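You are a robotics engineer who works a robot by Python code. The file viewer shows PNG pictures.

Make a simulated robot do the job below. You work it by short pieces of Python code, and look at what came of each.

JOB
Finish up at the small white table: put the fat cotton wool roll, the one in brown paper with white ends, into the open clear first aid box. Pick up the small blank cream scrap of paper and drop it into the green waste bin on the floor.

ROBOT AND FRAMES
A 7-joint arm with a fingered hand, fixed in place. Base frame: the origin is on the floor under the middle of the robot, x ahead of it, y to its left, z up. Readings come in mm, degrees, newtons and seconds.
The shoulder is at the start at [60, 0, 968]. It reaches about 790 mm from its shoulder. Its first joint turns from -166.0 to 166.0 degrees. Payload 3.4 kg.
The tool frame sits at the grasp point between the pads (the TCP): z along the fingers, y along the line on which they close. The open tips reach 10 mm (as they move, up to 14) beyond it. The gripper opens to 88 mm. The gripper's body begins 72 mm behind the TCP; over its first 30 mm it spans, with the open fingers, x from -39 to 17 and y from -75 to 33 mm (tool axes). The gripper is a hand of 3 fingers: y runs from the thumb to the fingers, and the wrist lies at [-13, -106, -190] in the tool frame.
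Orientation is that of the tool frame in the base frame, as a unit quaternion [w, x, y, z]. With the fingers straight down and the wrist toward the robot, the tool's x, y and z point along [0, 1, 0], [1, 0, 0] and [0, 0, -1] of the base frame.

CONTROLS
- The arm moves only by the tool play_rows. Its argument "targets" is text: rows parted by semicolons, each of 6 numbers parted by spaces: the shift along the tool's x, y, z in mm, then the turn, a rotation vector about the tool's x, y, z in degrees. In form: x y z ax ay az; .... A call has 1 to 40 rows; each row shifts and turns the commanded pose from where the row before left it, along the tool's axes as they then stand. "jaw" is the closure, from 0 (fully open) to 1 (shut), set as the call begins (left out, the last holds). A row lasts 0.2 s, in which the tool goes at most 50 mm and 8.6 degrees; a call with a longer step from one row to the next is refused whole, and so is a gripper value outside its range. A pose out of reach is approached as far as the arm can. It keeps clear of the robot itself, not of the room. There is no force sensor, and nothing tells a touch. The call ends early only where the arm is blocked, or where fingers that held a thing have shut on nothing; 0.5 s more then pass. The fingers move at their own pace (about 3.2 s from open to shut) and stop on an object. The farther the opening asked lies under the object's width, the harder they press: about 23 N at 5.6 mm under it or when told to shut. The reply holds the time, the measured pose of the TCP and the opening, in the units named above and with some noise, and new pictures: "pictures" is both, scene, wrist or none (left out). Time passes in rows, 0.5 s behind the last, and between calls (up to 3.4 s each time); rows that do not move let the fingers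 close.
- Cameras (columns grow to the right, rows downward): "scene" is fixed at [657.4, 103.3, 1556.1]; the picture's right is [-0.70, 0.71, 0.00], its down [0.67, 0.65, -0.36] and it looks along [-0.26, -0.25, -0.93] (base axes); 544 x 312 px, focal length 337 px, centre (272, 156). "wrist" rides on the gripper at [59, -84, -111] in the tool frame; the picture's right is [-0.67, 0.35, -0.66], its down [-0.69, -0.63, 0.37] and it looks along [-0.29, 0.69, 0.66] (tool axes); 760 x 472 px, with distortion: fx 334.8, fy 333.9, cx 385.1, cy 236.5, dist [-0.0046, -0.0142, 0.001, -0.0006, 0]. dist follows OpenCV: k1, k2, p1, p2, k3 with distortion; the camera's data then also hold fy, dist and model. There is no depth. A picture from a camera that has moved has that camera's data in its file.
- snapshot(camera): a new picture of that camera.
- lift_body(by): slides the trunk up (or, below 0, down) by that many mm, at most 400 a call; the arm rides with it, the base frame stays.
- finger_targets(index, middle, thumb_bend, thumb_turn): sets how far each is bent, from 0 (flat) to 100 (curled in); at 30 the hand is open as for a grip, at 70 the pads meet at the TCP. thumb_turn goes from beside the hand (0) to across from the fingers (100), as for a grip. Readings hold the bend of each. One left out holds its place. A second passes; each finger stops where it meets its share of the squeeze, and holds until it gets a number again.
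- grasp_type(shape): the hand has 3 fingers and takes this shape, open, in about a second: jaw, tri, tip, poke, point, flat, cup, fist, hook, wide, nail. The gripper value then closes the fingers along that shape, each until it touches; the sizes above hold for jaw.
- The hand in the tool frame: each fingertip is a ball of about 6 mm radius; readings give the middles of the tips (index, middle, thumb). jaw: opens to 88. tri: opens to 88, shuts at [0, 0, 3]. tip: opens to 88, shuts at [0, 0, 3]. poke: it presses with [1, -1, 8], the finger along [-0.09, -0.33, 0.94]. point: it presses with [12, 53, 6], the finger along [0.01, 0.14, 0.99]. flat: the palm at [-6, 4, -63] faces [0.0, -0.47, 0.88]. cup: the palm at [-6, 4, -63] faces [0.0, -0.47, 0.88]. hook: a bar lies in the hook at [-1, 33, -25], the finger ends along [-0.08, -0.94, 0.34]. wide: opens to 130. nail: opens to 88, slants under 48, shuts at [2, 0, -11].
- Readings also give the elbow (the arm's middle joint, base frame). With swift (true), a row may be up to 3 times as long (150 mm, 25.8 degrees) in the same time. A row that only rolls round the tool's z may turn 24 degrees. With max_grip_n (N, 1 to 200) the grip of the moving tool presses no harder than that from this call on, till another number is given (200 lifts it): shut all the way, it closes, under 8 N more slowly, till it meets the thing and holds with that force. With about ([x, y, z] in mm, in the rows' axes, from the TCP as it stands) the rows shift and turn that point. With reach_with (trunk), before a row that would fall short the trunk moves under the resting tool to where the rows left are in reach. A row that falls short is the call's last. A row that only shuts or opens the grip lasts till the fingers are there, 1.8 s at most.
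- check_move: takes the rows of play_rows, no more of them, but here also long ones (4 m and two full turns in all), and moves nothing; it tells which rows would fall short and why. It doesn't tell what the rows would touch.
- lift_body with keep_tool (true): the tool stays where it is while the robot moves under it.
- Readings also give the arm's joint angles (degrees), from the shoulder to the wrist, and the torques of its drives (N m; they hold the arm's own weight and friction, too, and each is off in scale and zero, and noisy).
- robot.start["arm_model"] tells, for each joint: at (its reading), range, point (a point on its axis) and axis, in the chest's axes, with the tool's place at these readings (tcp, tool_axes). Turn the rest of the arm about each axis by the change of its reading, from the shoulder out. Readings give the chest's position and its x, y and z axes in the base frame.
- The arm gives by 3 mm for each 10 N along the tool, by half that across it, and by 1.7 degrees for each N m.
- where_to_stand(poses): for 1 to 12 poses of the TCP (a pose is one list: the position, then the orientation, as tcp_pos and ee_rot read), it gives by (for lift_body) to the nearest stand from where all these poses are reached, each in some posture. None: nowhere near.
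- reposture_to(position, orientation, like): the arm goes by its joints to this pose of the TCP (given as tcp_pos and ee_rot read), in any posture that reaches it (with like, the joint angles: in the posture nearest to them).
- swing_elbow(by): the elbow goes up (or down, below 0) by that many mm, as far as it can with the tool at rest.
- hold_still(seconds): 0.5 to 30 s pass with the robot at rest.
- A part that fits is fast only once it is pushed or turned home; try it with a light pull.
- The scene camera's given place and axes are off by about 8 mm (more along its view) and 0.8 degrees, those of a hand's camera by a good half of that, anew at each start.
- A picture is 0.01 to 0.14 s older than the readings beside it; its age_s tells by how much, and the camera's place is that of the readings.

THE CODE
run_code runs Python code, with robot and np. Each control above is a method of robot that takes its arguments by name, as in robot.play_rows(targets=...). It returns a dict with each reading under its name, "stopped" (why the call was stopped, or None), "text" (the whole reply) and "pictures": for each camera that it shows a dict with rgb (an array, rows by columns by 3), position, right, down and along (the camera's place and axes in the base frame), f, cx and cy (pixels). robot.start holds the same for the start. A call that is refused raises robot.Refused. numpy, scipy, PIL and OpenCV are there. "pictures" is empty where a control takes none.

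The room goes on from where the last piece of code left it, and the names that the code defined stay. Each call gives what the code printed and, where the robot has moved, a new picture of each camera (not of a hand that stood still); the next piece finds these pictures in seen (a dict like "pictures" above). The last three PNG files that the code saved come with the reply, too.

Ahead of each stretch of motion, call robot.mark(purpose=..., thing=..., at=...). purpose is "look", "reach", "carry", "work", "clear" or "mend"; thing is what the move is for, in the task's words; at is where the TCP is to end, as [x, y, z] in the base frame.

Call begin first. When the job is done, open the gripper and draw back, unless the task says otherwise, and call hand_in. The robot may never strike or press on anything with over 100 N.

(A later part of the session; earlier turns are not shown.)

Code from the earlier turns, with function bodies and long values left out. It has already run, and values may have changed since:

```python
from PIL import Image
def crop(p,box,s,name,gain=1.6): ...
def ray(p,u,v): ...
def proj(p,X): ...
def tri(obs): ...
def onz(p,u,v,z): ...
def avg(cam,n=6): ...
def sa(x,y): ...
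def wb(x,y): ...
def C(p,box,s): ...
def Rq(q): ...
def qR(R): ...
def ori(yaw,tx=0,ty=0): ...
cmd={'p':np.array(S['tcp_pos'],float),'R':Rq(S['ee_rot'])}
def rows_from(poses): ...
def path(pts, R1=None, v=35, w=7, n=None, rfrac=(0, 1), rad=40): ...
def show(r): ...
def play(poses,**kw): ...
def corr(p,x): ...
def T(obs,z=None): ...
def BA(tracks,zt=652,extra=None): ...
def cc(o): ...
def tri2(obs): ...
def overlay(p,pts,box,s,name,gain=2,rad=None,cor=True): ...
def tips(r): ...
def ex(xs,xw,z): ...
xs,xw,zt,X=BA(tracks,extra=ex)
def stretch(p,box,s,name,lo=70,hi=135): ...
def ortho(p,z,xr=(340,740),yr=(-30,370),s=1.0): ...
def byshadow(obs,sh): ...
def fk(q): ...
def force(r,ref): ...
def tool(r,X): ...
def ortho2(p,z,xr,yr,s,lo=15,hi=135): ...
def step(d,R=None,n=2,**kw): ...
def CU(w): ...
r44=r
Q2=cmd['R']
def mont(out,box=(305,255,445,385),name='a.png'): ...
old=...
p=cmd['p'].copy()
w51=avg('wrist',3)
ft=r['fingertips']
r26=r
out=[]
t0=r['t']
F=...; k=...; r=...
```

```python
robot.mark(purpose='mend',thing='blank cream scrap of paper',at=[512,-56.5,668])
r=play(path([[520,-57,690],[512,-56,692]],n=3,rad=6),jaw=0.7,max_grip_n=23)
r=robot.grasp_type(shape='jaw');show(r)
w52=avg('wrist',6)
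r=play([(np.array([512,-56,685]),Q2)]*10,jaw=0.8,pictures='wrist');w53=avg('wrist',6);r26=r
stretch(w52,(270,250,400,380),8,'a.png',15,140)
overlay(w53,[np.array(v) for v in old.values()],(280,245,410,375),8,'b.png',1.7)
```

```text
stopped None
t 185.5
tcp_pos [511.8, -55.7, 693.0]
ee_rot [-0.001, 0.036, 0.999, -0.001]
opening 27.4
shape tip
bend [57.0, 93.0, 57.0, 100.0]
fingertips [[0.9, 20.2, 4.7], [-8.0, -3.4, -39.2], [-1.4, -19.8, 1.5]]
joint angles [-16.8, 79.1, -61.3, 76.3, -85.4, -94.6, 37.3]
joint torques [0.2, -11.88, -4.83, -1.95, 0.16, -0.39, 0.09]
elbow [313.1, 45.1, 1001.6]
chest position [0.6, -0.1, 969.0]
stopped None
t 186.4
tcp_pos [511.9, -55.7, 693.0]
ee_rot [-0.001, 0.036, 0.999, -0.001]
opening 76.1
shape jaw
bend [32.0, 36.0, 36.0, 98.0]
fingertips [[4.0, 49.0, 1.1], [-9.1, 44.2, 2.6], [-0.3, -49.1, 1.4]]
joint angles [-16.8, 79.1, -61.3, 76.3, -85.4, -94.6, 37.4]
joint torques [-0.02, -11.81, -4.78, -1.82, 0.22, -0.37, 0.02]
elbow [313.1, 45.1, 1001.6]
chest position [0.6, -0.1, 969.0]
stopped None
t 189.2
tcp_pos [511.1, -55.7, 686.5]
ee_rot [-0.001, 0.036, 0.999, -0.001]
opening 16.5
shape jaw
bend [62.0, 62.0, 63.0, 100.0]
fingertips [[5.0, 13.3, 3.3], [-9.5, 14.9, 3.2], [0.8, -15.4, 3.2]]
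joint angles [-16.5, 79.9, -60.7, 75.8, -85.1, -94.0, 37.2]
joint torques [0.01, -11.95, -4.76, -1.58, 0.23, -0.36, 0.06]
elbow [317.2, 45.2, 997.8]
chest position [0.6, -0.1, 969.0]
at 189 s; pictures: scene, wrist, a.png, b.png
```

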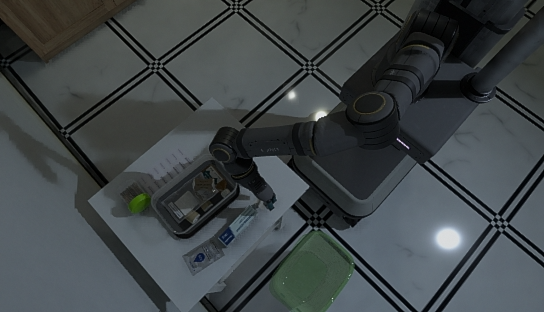

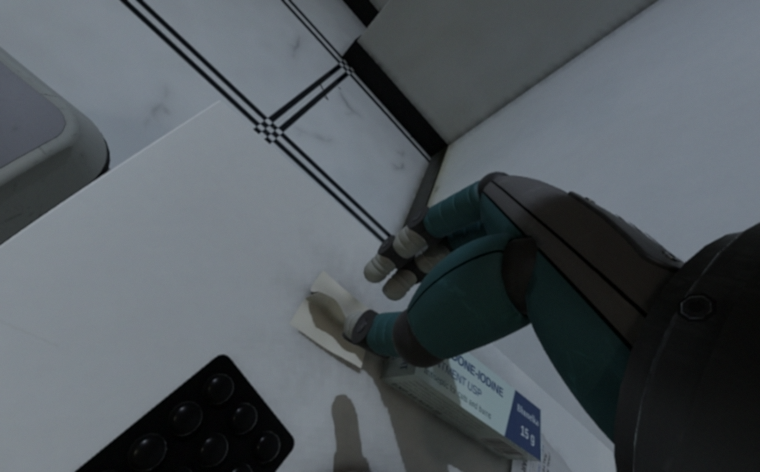

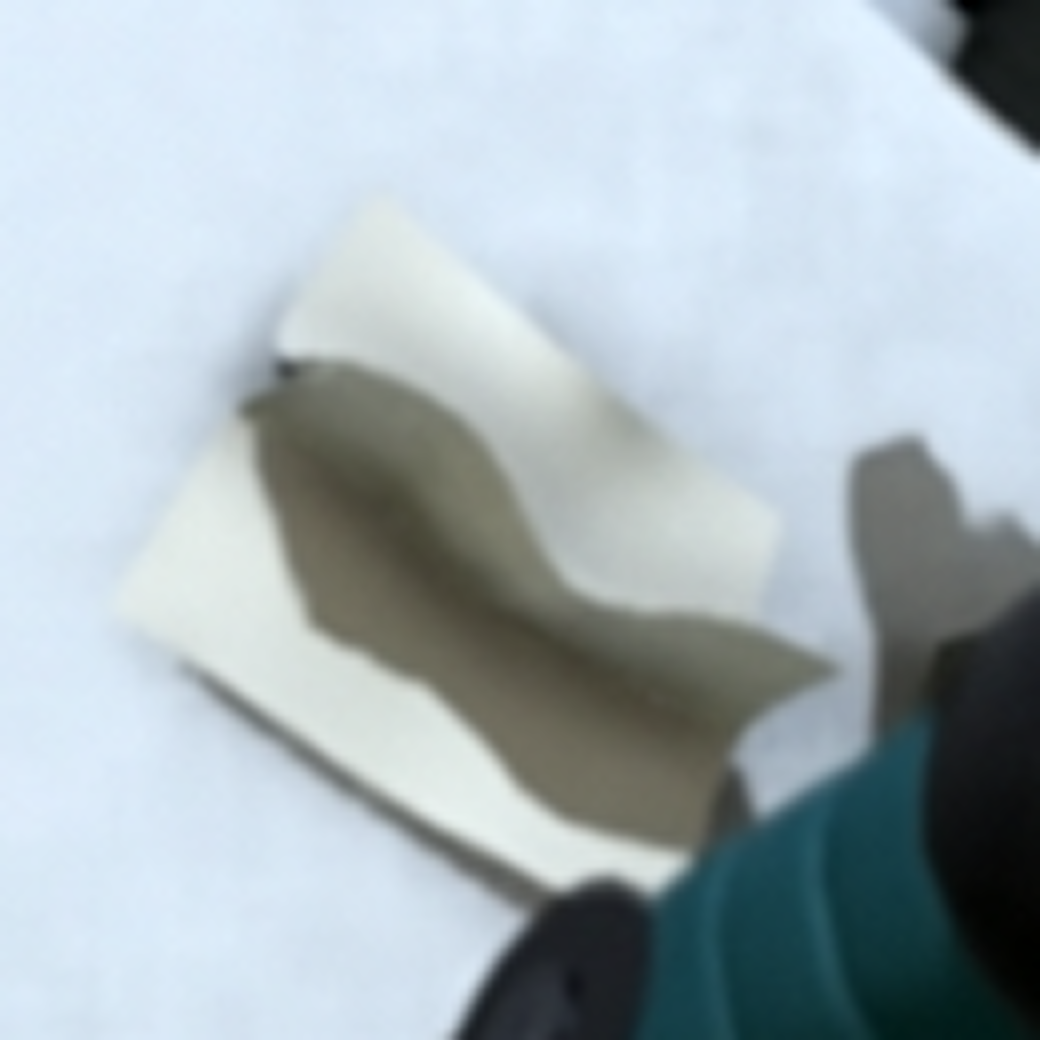

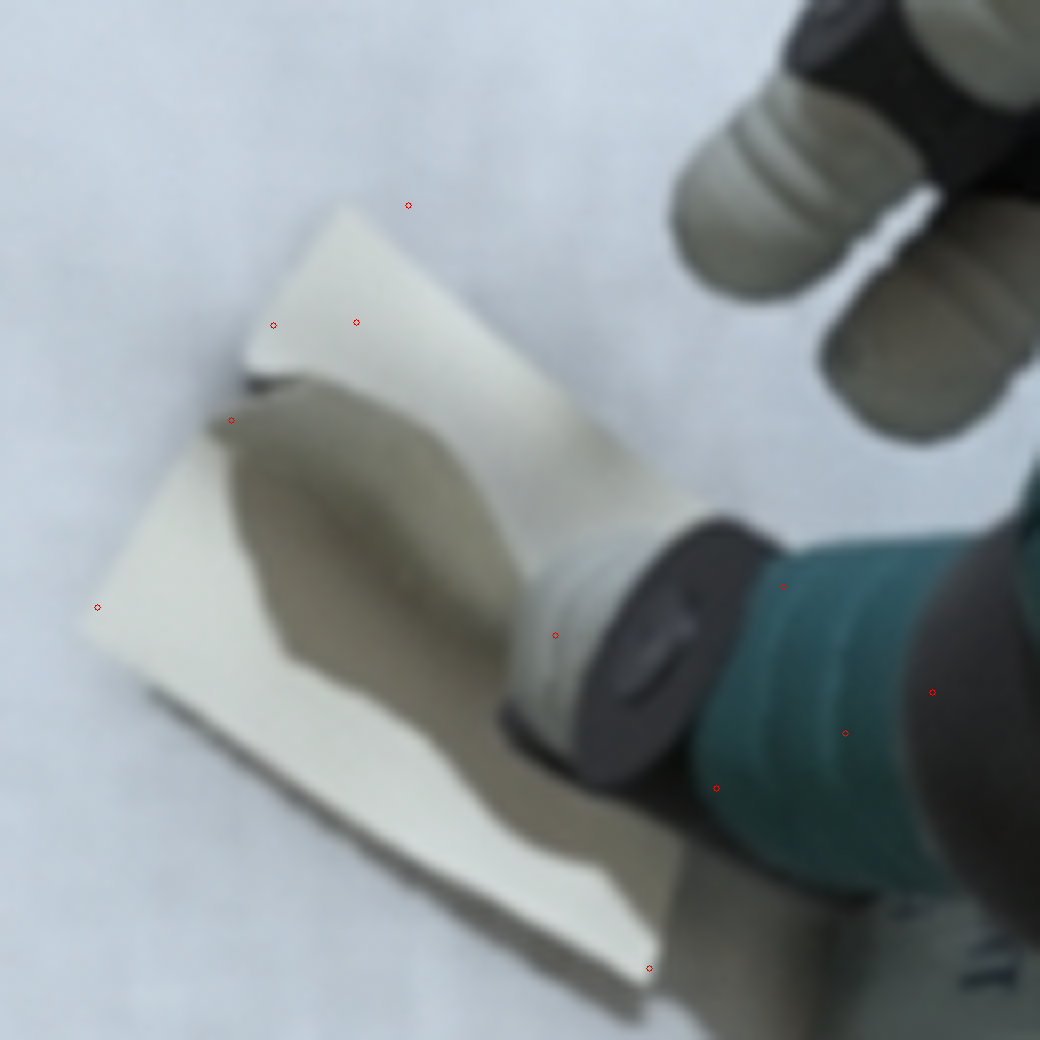

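```python
r=play(path([[510.5,-57,666]],n=3),pictures='wrist');out=[r['pictures']['wrist']];print(force(r,[r26]))
r=play([(cmd['p'],Q2)]*2,jaw=1,pictures='wrist');print(force(r,[r26]));out.append(r['pictures']['wrist'])
r,F=step([0,0,8],n=4);out.append(r['pictures']['wrist'])
for k in range(3):
    r=robot.hold_still(seconds=1);F=force(r,[r26])[0];print(r['t'],r['tcp_pos'],r['bend'],r['fingertips'],F)
    if F[2]>-3: break
out.append(avg('wrist',2))
mont(out,(290,235,430,365))
```

```text
stopped None
t 190.5
tcp_pos [509.6, -57.4, 666.2]
ee_rot [-0.002, 0.037, 0.999, -0.001]
opening 16.5
shape jaw
bend [62.0, 62.0, 63.0, 100.0]
fingertips [[5.0, 13.3, 3.3], [-9.5, 14.9, 3.2], [0.1, -15.9, 2.4]]
joint angles [-15.4, 82.0, -59.3, 74.4, -84.2, -92.5, 36.5]
joint torques [-0.33, -12.17, -4.77, -1.37, 0.21, -0.37, 0.0]
elbow [317.3, 39.8, 986.4]
chest position [0.6, -0.1, 969.0]
(array([ 0.5, -0.4, -0.6]), array([-0.19, -0.06, -0.07,  0.22, -0.01,  0.17, -0.08]))
stopped None
t 191.9
tcp_pos [511.0, -56.0, 668.9]
ee_rot [0.0, 0.036, 0.999, 0.0]
opening 0.1
shape jaw
bend [66.0, 70.0, 70.0, 100.0]
fingertips [[5.6, 5.4, 4.2], [-8.7, 4.5, 3.7], [-0.4, -6.7, 4.4]]
joint angles [-15.4, 81.8, -59.4, 74.5, -84.2, -92.6, 36.4]
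joint torques [0.29, -9.67, -3.7, -1.06, -0.13, -0.07, 0.04]
elbow [321.4, 42.0, 987.9]
chest position [0.1, -0.1, 969.1]
(array([0.5, 0.1, 5.1]), array([ 0.22, -0.01,  0.16, -0.13,  0.02, -0.12,  0.  ]))
193.1 None [510.5 -57.  674. ] [510.1, -56.3, 670.0] [66.0, 70.0, 70.0, 100.0] [[5.8, 6.3, 3.9], [-8.5, 2.9, 3.4], [-0.4, -6.7, 4.4]] [  0.4  -0.4 -11.7]
194.1 [510.2, -56.0, 670.1] [66.0, 71.0, 70.0, 100.0] [[6.7, 5.0, 3.9], [-8.5, 2.9, 3.4], [-0.4, -6.7, 4.4]] [ 0.6 -1.2 -9.1]
195.2 [510.1, -56.1, 669.9] [66.0, 71.0, 70.0, 100.0] [[6.7, 5.0, 3.9], [-7.9, 2.3, 2.7], [-0.4, -6.7, 4.4]] [ -0.3  -0.5 -11.4]
196.2 [510.3, -56.1, 670.1] [66.0, 71.0, 70.0, 100.0] [[6.7, 5.0, 3.9], [-7.9, 2.3, 2.7], [-0.4, -6.7, 4.4]] [ -1.6  -1.1 -12.8]
at 196 s; pictures: scene, wrist, a.png
```

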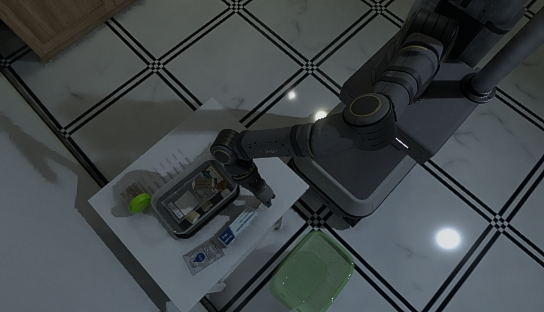

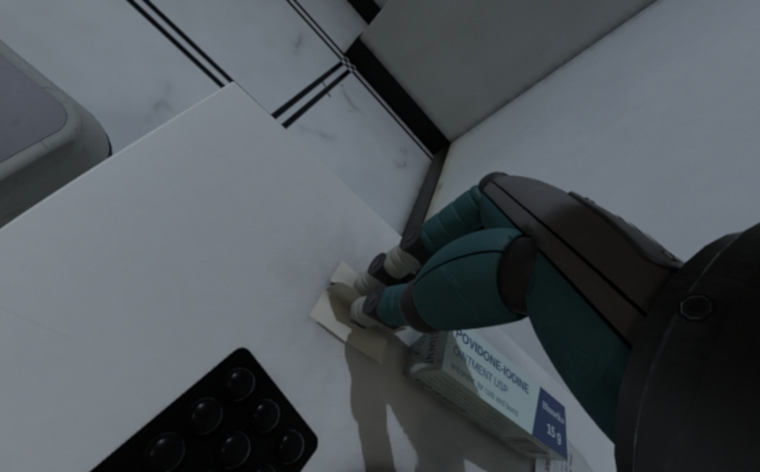

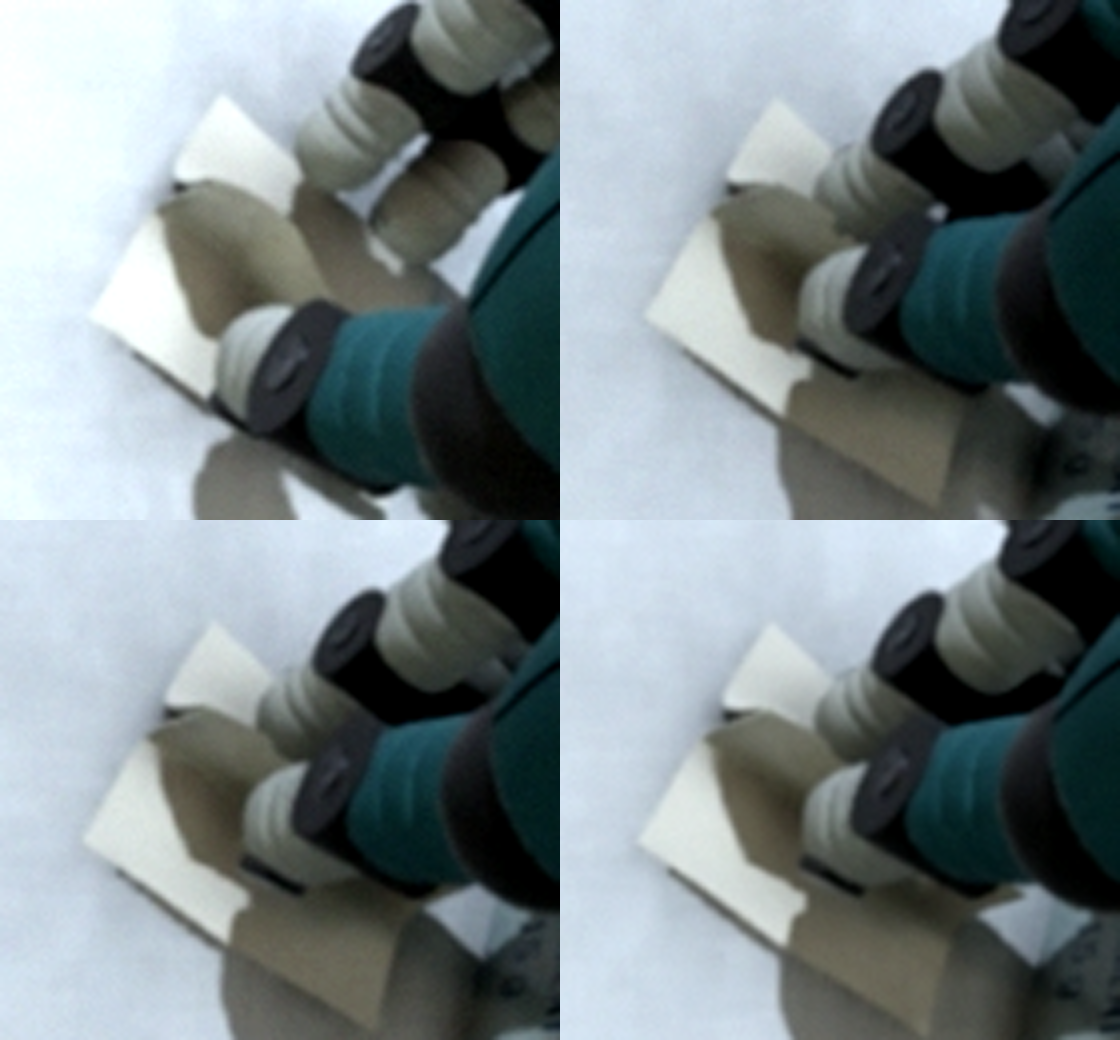

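```python
out=[]
for k,(dz,yaw) in enumerate([(2,76),(1.5,64),(1.5,50),(1,35)]):
    r,F=step([0,0,dz],ori(yaw),n=4);print(r['ee_rot']);out.append(avg('wrist',2))
    if r['stopped'] or F[2]>-3 or np.linalg.norm(F)>35: break
mont(out,(290,235,430,365))
```

```text
197.6 None [510.5 -57.  676. ] [510.8, -58.0, 676.8] [71.0, 71.0, 70.0, 100.0] [[4.8, 0.4, 2.9], [-7.7, 1.3, 3.3], [-1.1, 1.9, 2.8]] [-0.8  0.7  2. ]
[-0.001, 0.124, 0.992, -0.001]
at 198 s; pictures: scene, wrist, a.png
```

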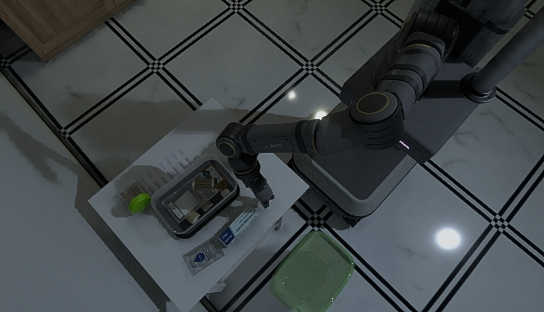

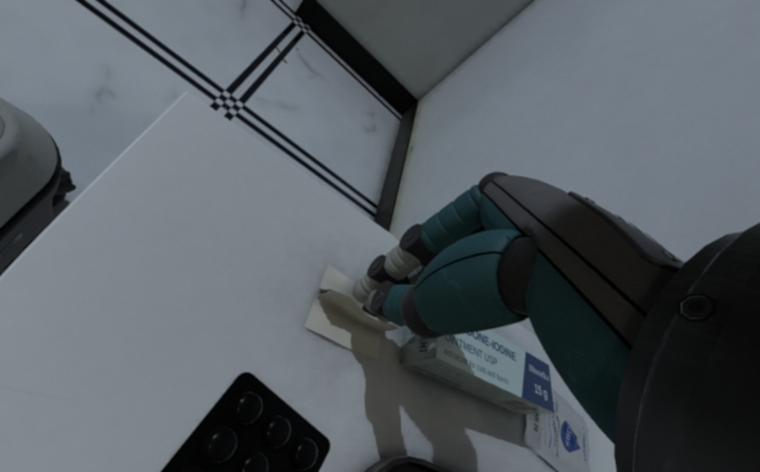

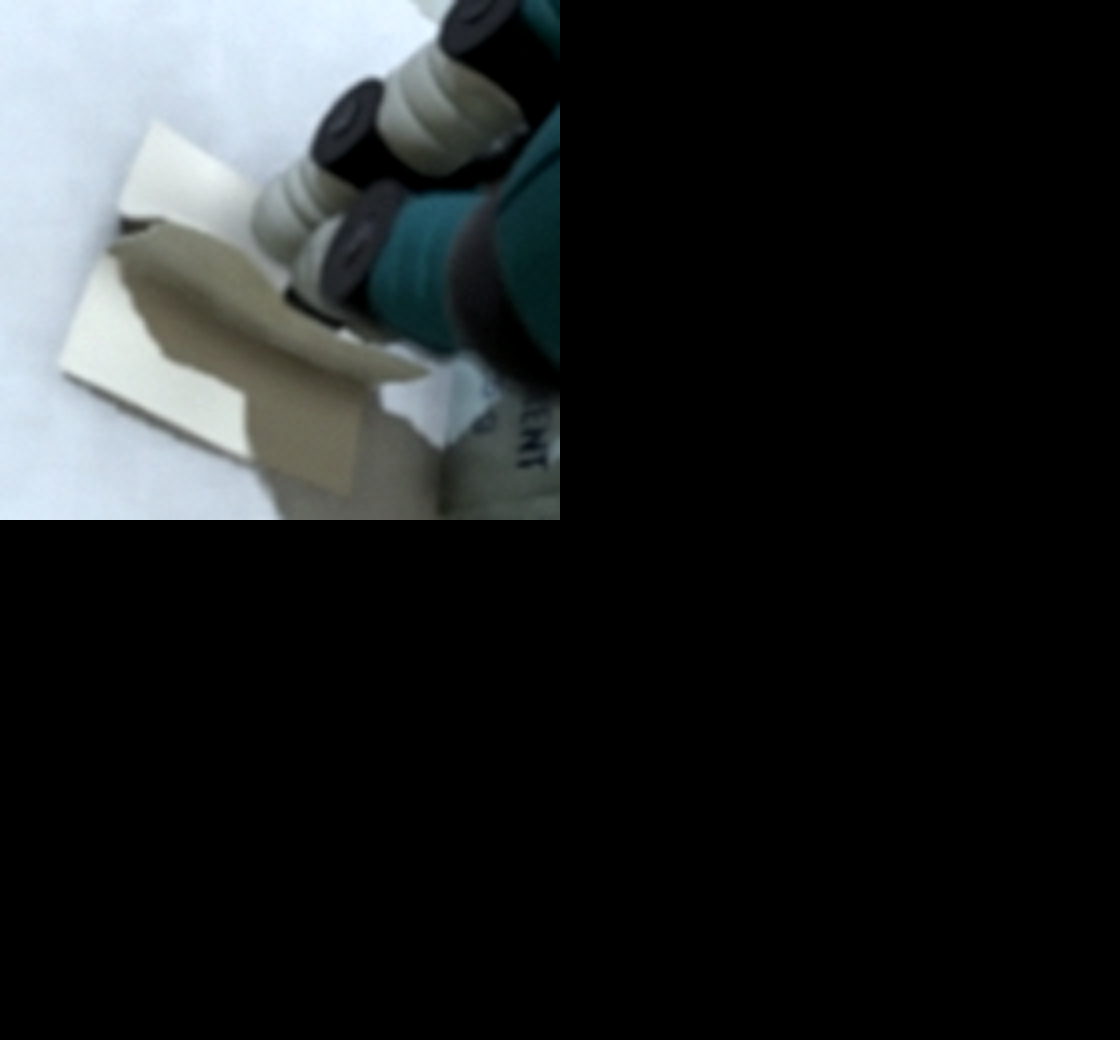

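```python
Q3=ori(82)
r=play([(np.array([511,-56.5,679]),Q3)]*3,jaw=0.8,max_grip_n=8,pictures='wrist');w54=avg('wrist',5)
ft=r['fingertips'];assert ft[0][1]>10 and ft[1][1]>10 and ft[2][1]<-10
r=play(path([[511,-56,664]],n=3),pictures='wrist');out=[w54,r['pictures']['wrist']];print(force(r,[r26]))
r=play([(cmd['p'],Q3)]*2,jaw=1,pictures='wrist');print(force(r,[r26]));out.append(r['pictures']['wrist'])
r,F=step([0,0,6],n=3);out.append(avg('wrist',2))
mont(out,(290,235,430,365))
```

```text
stopped None
t 200.2
tcp_pos [510.6, -56.5, 679.6]
ee_rot [0.0, 0.07, 0.998, -0.001]
opening 17.9
shape jaw
bend [60.0, 61.0, 60.0, 100.0]
fingertips [[6.0, 15.1, 4.1], [-10.0, 15.1, 3.9], [-1.4, -16.8, 2.5]]
joint angles [-16.8, 79.1, -59.4, 78.5, -84.0, -91.4, 38.2]
joint torques [0.14, -11.96, -4.83, -1.66, 0.26, -0.35, 0.06]
elbow [316.6, 47.4, 998.6]
chest position [-0.5, 0.2, 968.5]
stopped None
t 201.3
tcp_pos [511.0, -55.2, 664.3]
ee_rot [-0.001, 0.07, 0.998, -0.001]
opening 20.2
shape jaw
bend [63.0, 62.0, 60.0, 100.0]
fingertips [[5.2, 13.2, 3.6], [-9.1, 14.3, 2.6], [-1.4, -16.8, 2.5]]
joint angles [-15.9, 80.9, -58.2, 77.0, -83.2, -90.2, 37.9]
joint torques [0.1, -11.6, -4.62, -1.42, 0.27, -0.29, -0.01]
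elbow [318.8, 41.9, 991.2]
chest position [-0.5, 0.2, 968.5]
(array([-0. ,  0.1,  0.9]), array([ 0.04, -0.01,  0.03,  0.06,  0.1 , -0.03, -0.06]))
stopped None
t 203.6
tcp_pos [510.3, -56.9, 666.7]
ee_rot [0.0, 0.07, 0.998, -0.001]
opening 0.0
shape jaw
bend [67.0, 70.0, 70.0, 100.0]
fingertips [[6.3, 3.9, 4.3], [-8.8, 2.9, 5.0], [0.1, -7.8, 3.9]]
joint angles [-16.0, 80.6, -58.3, 77.2, -83.3, -90.3, 38.0]
joint torques [0.32, -10.02, -4.26, -1.14, 0.04, 0.27, -0.03]
elbow [317.6, 45.1, 992.4]
chest position [-0.9, 0.3, 968.5]
(array([-0.8,  0.8,  4.9]), array([-0.01,  0.02, -0.03, -0.01,  0.03, -0.03, -0.02]))
204.5 None [511. -56. 670.] [512.0, -55.5, 667.2] [67.0, 70.0, 70.0, 100.0] [[6.3, 3.9, 4.3], [-8.8, 2.9, 5.0], [0.1, -7.8, 3.9]] [ 0.8  1.  -5.8]
at 205 s; pictures: scene, wrist, a.png
```

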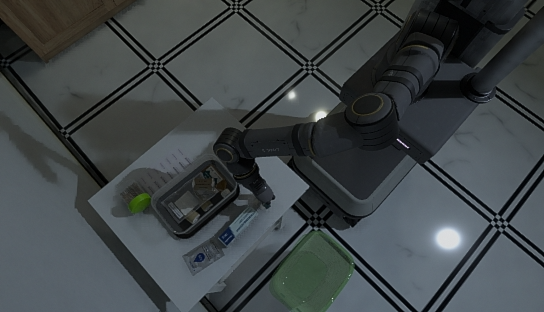

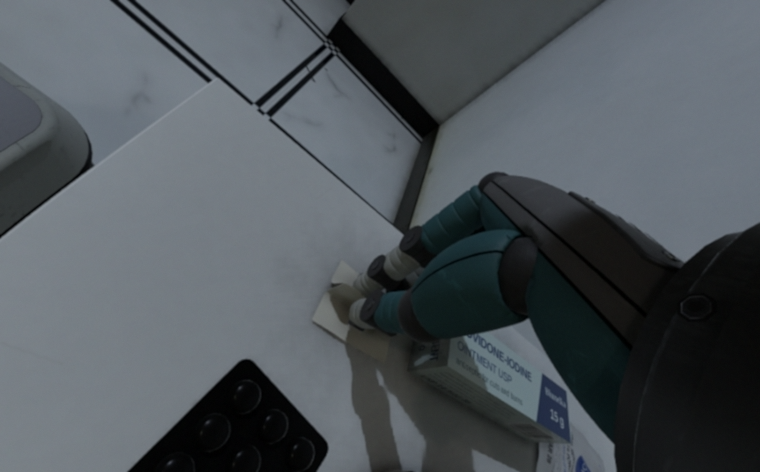

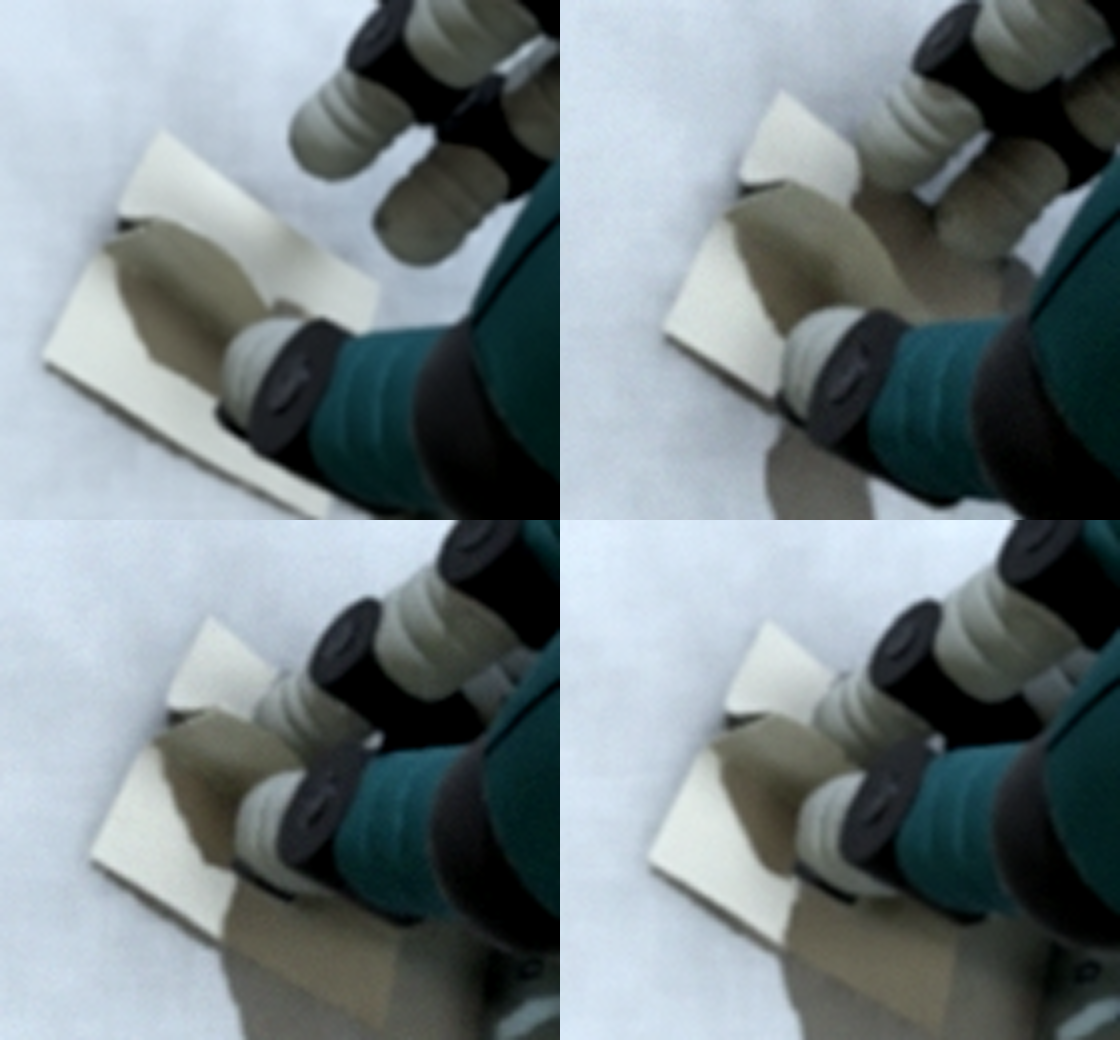

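```python
r=play([(np.array([511,-56,667]),Q3)]*3,jaw=0.84,max_grip_n=15)
Q4=ori(84,-12)
r=play(path([[497,-53,672]],Q4,n=4),pictures='wrist');r26=r;out=[avg('wrist',2)]
print([t.round(1) for t in tips(r)])
for k in range(7):
    r,F=step([0,0,-2 if k else -4],n=2);print(tips(r)[2].round(1));out.append(avg('wrist',2))
    if F[2]>4: break
mont(out,(305,255,445,385))
```

```text
stopped None
t 205.6
tcp_pos [511.4, -57.3, 667.7]
ee_rot [0.0, 0.07, 0.998, -0.001]
opening 16.1
shape jaw
bend [64.0, 64.0, 63.0, 100.0]
fingertips [[5.2, 13.2, 2.5], [-8.9, 12.7, 3.1], [-0.3, -13.7, 2.2]]
joint angles [-16.0, 80.5, -58.3, 77.2, -83.5, -90.3, 38.0]
joint torques [0.07, -11.7, -4.67, -1.52, 0.24, -0.36, 0.02]
elbow [316.9, 43.0, 993.9]
chest position [-0.5, 0.2, 968.5]
stopped None
t 207.0
tcp_pos [496.3, -53.6, 672.2]
ee_rot [0.005, 0.053, 0.993, 0.102]
opening 15.6
shape jaw
bend [64.0, 64.0, 62.0, 100.0]
fingertips [[5.2, 13.2, 2.5], [-8.9, 12.7, 3.1], [-0.3, -13.7, 2.2]]
joint angles [-9.9, 81.5, -55.1, 75.8, -81.0, -99.7, 32.8]
joint torques [-0.35, -12.28, -4.37, -1.44, 0.24, -0.42, 0.03]
elbow [321.4, 17.2, 988.4]
chest position [-1.2, -0.4, 967.4]
[array([492.6, -39.7, 672.4]), array([506.5, -41.6, 671.7]), array([495.2, -66.5, 667.3])]
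207.9 None [497. -53. 668.] [496.9, -53.7, 669.4] [64.0, 64.0, 62.0, 100.0] [[5.2, 13.2, 2.5], [-8.9, 12.7, 3.1], [-0.3, -13.7, 2.2]] [ 0.2  0.1 -0.1]
[495.8 -66.6 664.5]
208.4 None [497. -53. 666.] [496.7, -54.3, 666.9] [64.0, 64.0, 62.0, 100.0] [[5.2, 13.2, 2.5], [-8.9, 12.7, 3.1], [-0.3, -13.7, 2.2]] [-1.2  0.3  2.2]
[495.6 -67.2 662. ]
209.5 None [497. -53. 664.] [497.3, -53.7, 664.7] [64.0, 64.0, 62.0, 100.0] [[5.2, 13.2, 2.5], [-8.9, 12.7, 3.1], [-0.3, -13.7, 2.2]] [-0.2  0.1  1.4]
[496.2 -66.6 659.8]
210.5 None [497. -53. 662.] [497.1, -52.9, 662.5] [64.0, 64.0, 63.0, 100.0] [[5.2, 13.2, 2.5], [-8.9, 12.7, 3.1], [0.2, -13.0, 1.7]] [0.2 0.7 2. ]
[495.6 -65.2 658.2]
211.4 None [497. -53. 660.] [497.1, -53.0, 662.1] [64.0, 64.0, 63.0, 100.0] [[5.2, 13.2, 2.5], [-8.9, 12.7, 3.1], [0.5, -13.0, 2.4]] [ 0.1 -0.4  7.4]
[495.3 -65.1 657.2]
at 211 s; pictures: scene, wrist, a.png
```

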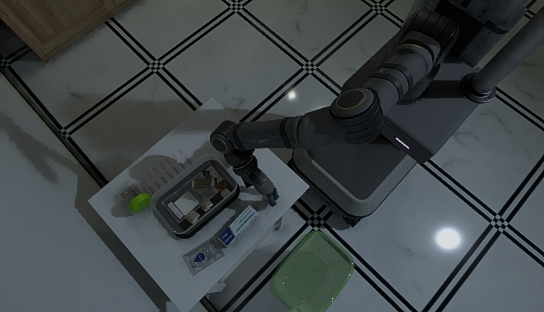

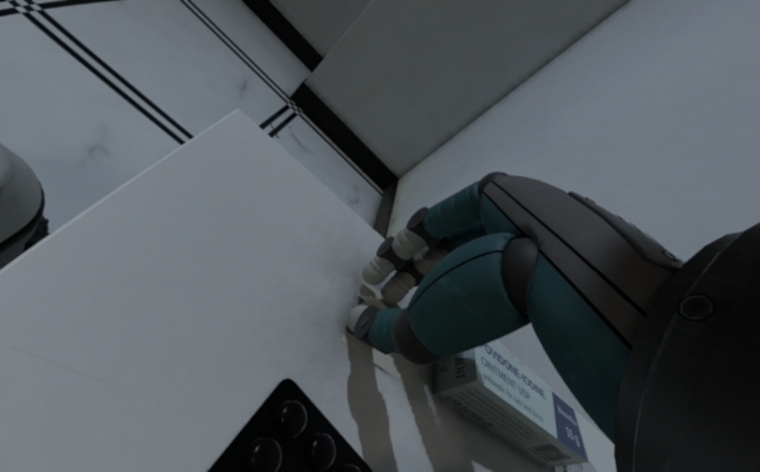

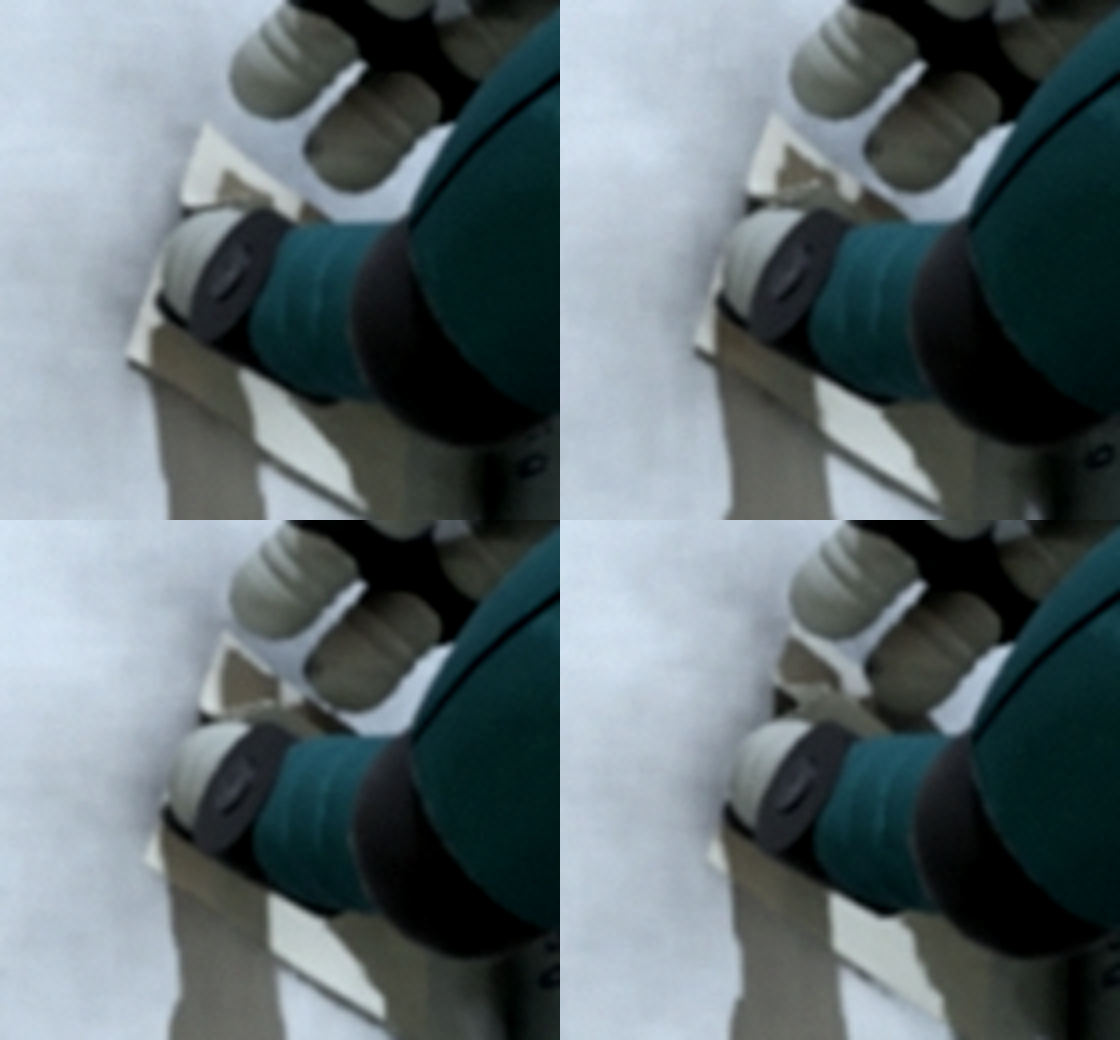

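```python
out=[]
r,F=step([0,0,6],n=2);out.append(avg('wrist',2))
for k in range(3):
    r,F=step([0,4.5,0],n=2);print(tips(r)[2].round(1));out.append(avg('wrist',2))
    if abs(F[1])>4: break
Image.fromarray(np.hstack([ortho2(w,653,(478,558),(-90,-15),4.2) for w in out])).save('b.png')
mont(out,(305,255,445,385))
```

```text
212.4 None [497. -53. 666.] [497.0, -52.7, 666.3] [64.0, 64.0, 65.0, 100.0] [[5.2, 13.2, 2.5], [-8.9, 12.7, 3.1], [-0.7, -15.1, 3.8]] [-0.3  0.7  0.5]
213.2 None [497.  -48.5 666. ] [496.5, -48.4, 665.3] [64.0, 64.0, 63.0, 100.0] [[5.2, 13.2, 2.5], [-8.9, 12.7, 3.1], [-0.1, -14.1, 2.1]] [-0. -0. -0.]
[495.1 -61.7 660.4]
214.0 None [497. -44. 666.] [497.7, -43.7, 665.4] [64.0, 64.0, 63.0, 100.0] [[5.2, 13.2, 2.5], [-8.9, 12.7, 3.1], [-0.1, -14.1, 2.1]] [-0.7  0.   0.6]
[496.3 -57.  660.5]
214.8 None [497.  -39.5 666. ] [496.2, -40.4, 665.3] [64.0, 64.0, 63.0, 100.0] [[5.2, 13.2, 2.5], [-8.9, 12.7, 3.1], [-0.1, -14.1, 2.1]] [-1.6  0.5  2.9]
[494.8 -53.7 660.4]
at 215 s; pictures: scene, wrist, b.png, a.png
```

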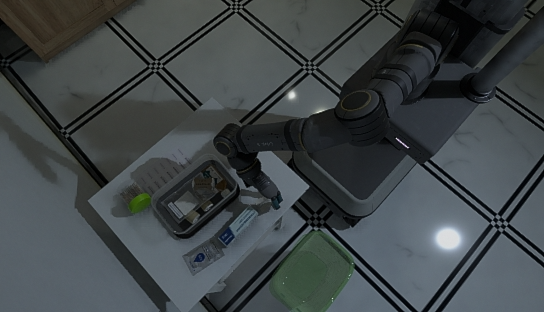

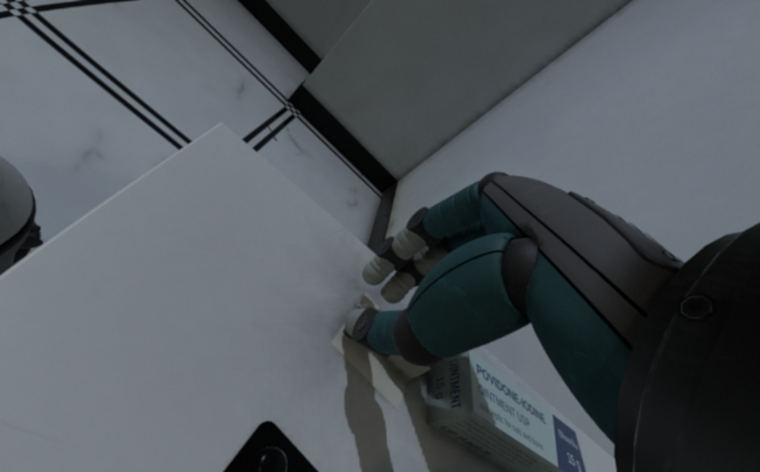

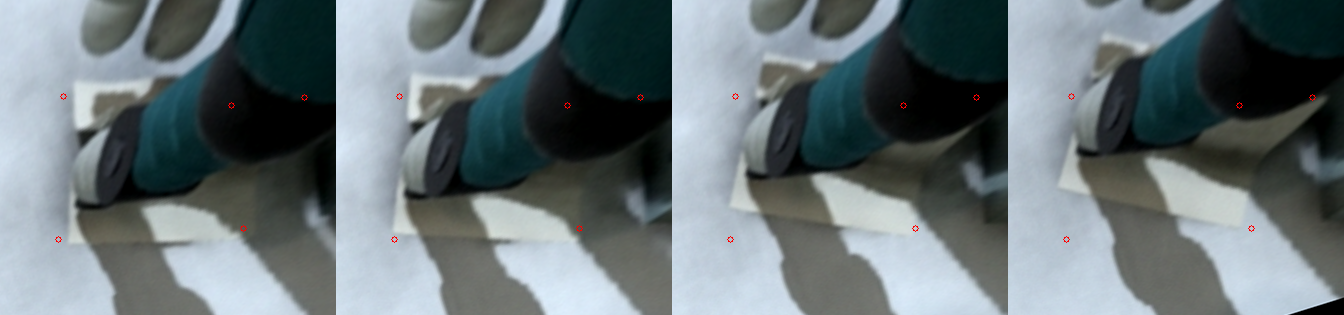

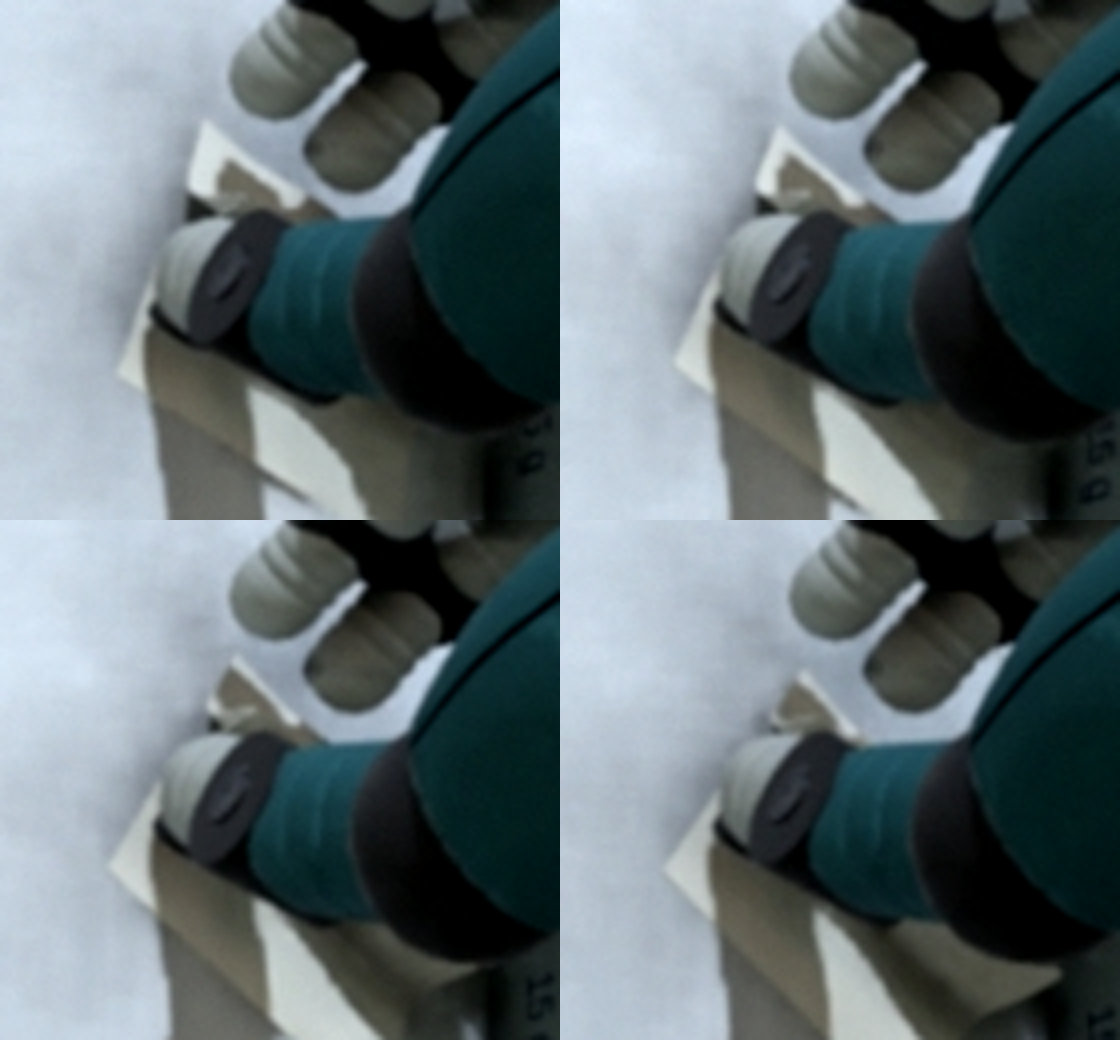

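```python
robot.mark(purpose='mend',thing='blank cream scrap of paper',at=[470,-48,662])
out=[]
r=play(path([[501,-43,665.5],[501,-43,661.5]],n=3,rad=2),pictures='wrist');print(force(r,[r26]));out.append(r['pictures']['wrist'])
r,F=step([-32,-5,0],n=7);out.append(avg('wrist',2))
Image.fromarray(np.hstack([ortho2(w,653,(440,558),(-90,-10),4.5) for w in out])).save('b.png')
mont(out,(305,255,465,415))
```

```text
stopped None
t 215.9
tcp_pos [501.1, -43.3, 663.6]
ee_rot [0.005, 0.054, 0.993, 0.101]
opening 15.6
shape jaw
bend [64.0, 64.0, 62.0, 100.0]
fingertips [[5.2, 13.2, 2.5], [-8.9, 12.7, 3.1], [0.4, -12.8, 2.3]]
joint angles [-10.2, 82.4, -53.7, 74.5, -80.5, -98.0, 33.5]
joint torques [0.04, -10.18, -3.54, -1.66, 0.24, 0.04, -0.02]
elbow [319.6, 19.0, 982.0]
chest position [-1.5, -0.5, 967.5]
(array([-1.5,  0. ,  5.6]), array([ 0.46,  0.18,  0.23, -0.45,  0.09, -0.39,  0.05]))
217.6 None [469.  -48.  661.5] [469.4, -47.6, 662.4] [64.0, 64.0, 64.0, 100.0] [[5.2, 13.2, 2.5], [-8.9, 12.7, 3.1], [0.4, -12.5, 3.5]] [2.6 1.4 7.1]
at 218 s; pictures: scene, wrist, b.png, a.png
```

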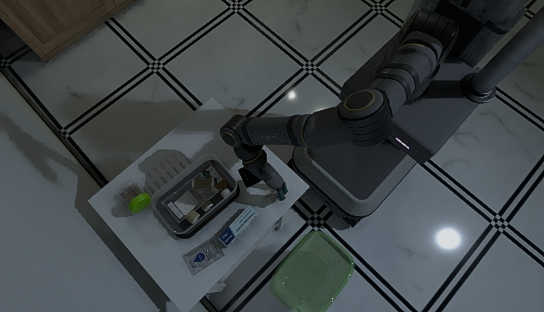

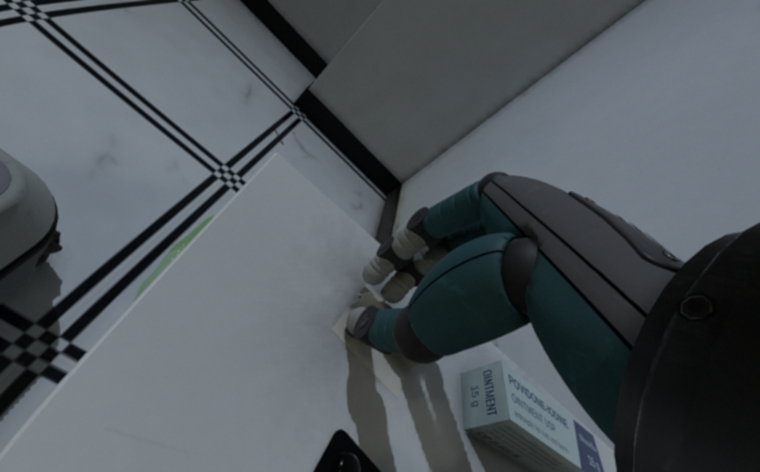

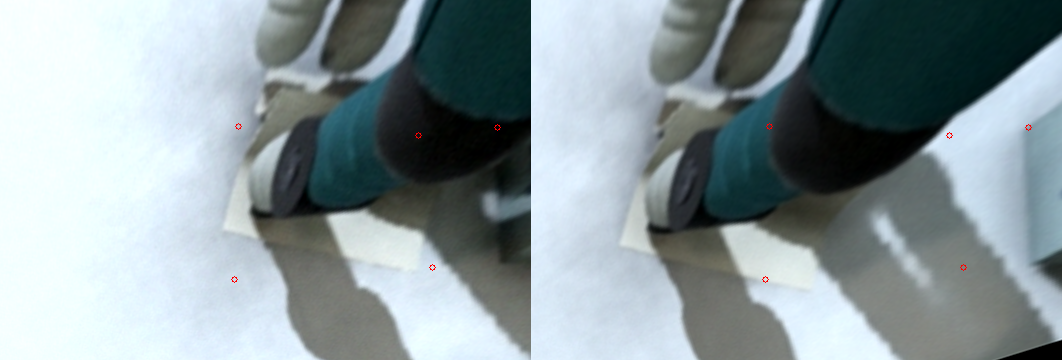

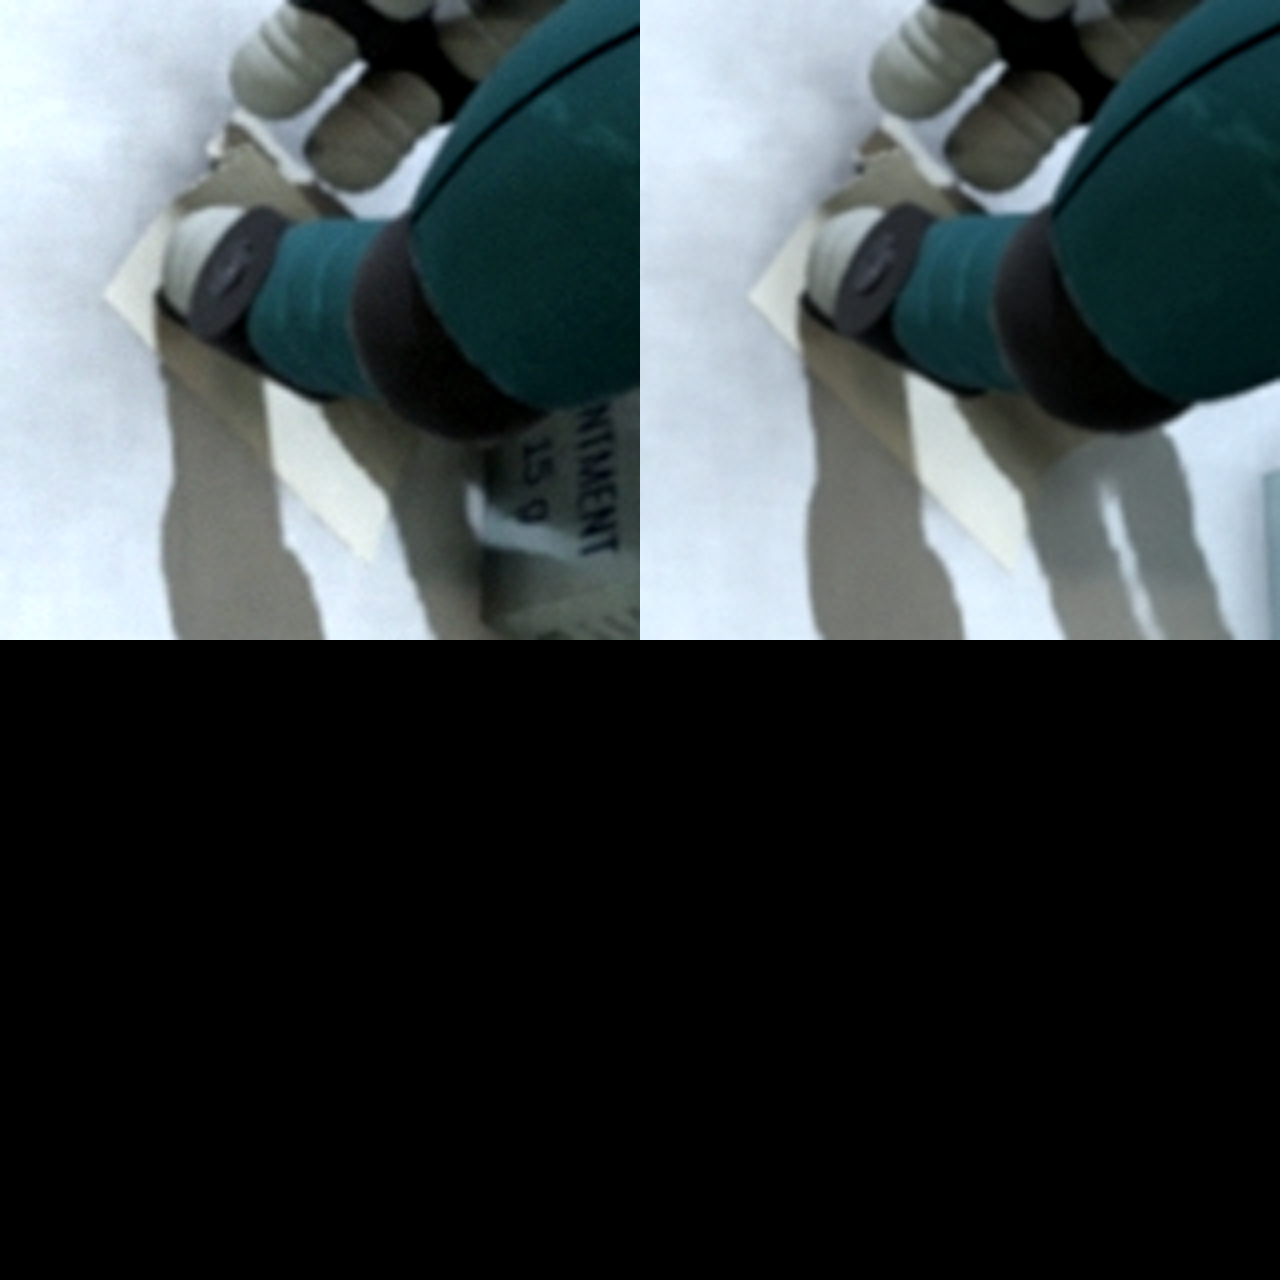

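```python
robot.mark(purpose='mend',thing='blank cream scrap of paper',at=[484,-50,662])
r=play(path([[470,-51,690]],n=3),pictures='wrist');w55=avg('wrist',6)
pp=path([[476,-52,700],[484,-51,695]],ori(-14),w=7.5)
c=robot.check_move(targets=rows_from(pp+[([484,-51,662],ori(-14))]));print(len(pp),c['text'])
if c['text'].startswith('every row'):
    r=play(pp,jaw=0.36,pictures='wrist');w56=avg('wrist',8);r56=r
def CU2(w,X=(484,-52,655)):
    u=proj(corr(w,xw),X).astype(int);return (u[0]-60,u[1]-60,u[0]+60,u[1]+60)
stretch(w55,CU2(w55),9,'a.png',15,140);stretch(w56,CU2(w56),9,'b.png',15,140)
```

```text
stopped None
t 218.7
tcp_pos [470.5, -50.2, 688.1]
ee_rot [0.005, 0.054, 0.993, 0.101]
opening 14.8
shape jaw
bend [64.0, 64.0, 63.0, 100.0]
fingertips [[5.2, 13.2, 2.5], [-8.9, 12.7, 3.1], [-0.5, -13.8, 2.9]]
joint angles [-13.4, 76.8, -56.0, 85.9, -83.8, -100.8, 28.1]
joint torques [-0.55, -11.56, -4.67, -1.32, 0.15, -0.5, 0.07]
elbow [316.0, 31.2, 1009.9]
chest position [-1.3, -0.4, 967.4]
16 every row is in reach
fingertips at the last pose, as now bent (base frame): [[498.0, -49.0, 658.0], [494.0, -63.0, 658.0], [470.0, -48.0, 658.0]]
stopped None
t 222.3
tcp_pos [483.5, -50.7, 695.3]
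ee_rot [-0.001, 0.788, 0.616, 0.001]
opening 56.7
shape jaw
bend [45.0, 45.0, 44.0, 99.0]
fingertips [[5.8, 34.0, 2.6], [-8.8, 33.2, 2.9], [-0.2, -34.9, 3.4]]
joint angles [-44.1, 54.1, -53.2, 124.2, -47.2, -29.7, 83.2]
joint torques [0.38, -8.47, -3.84, -2.0, 0.2, -0.06, 0.04]
elbow [241.2, 134.3, 1104.1]
chest position [-1.5, -0.1, 967.9]
at 222 s; pictures: scene, wrist, a.png, b.png
```

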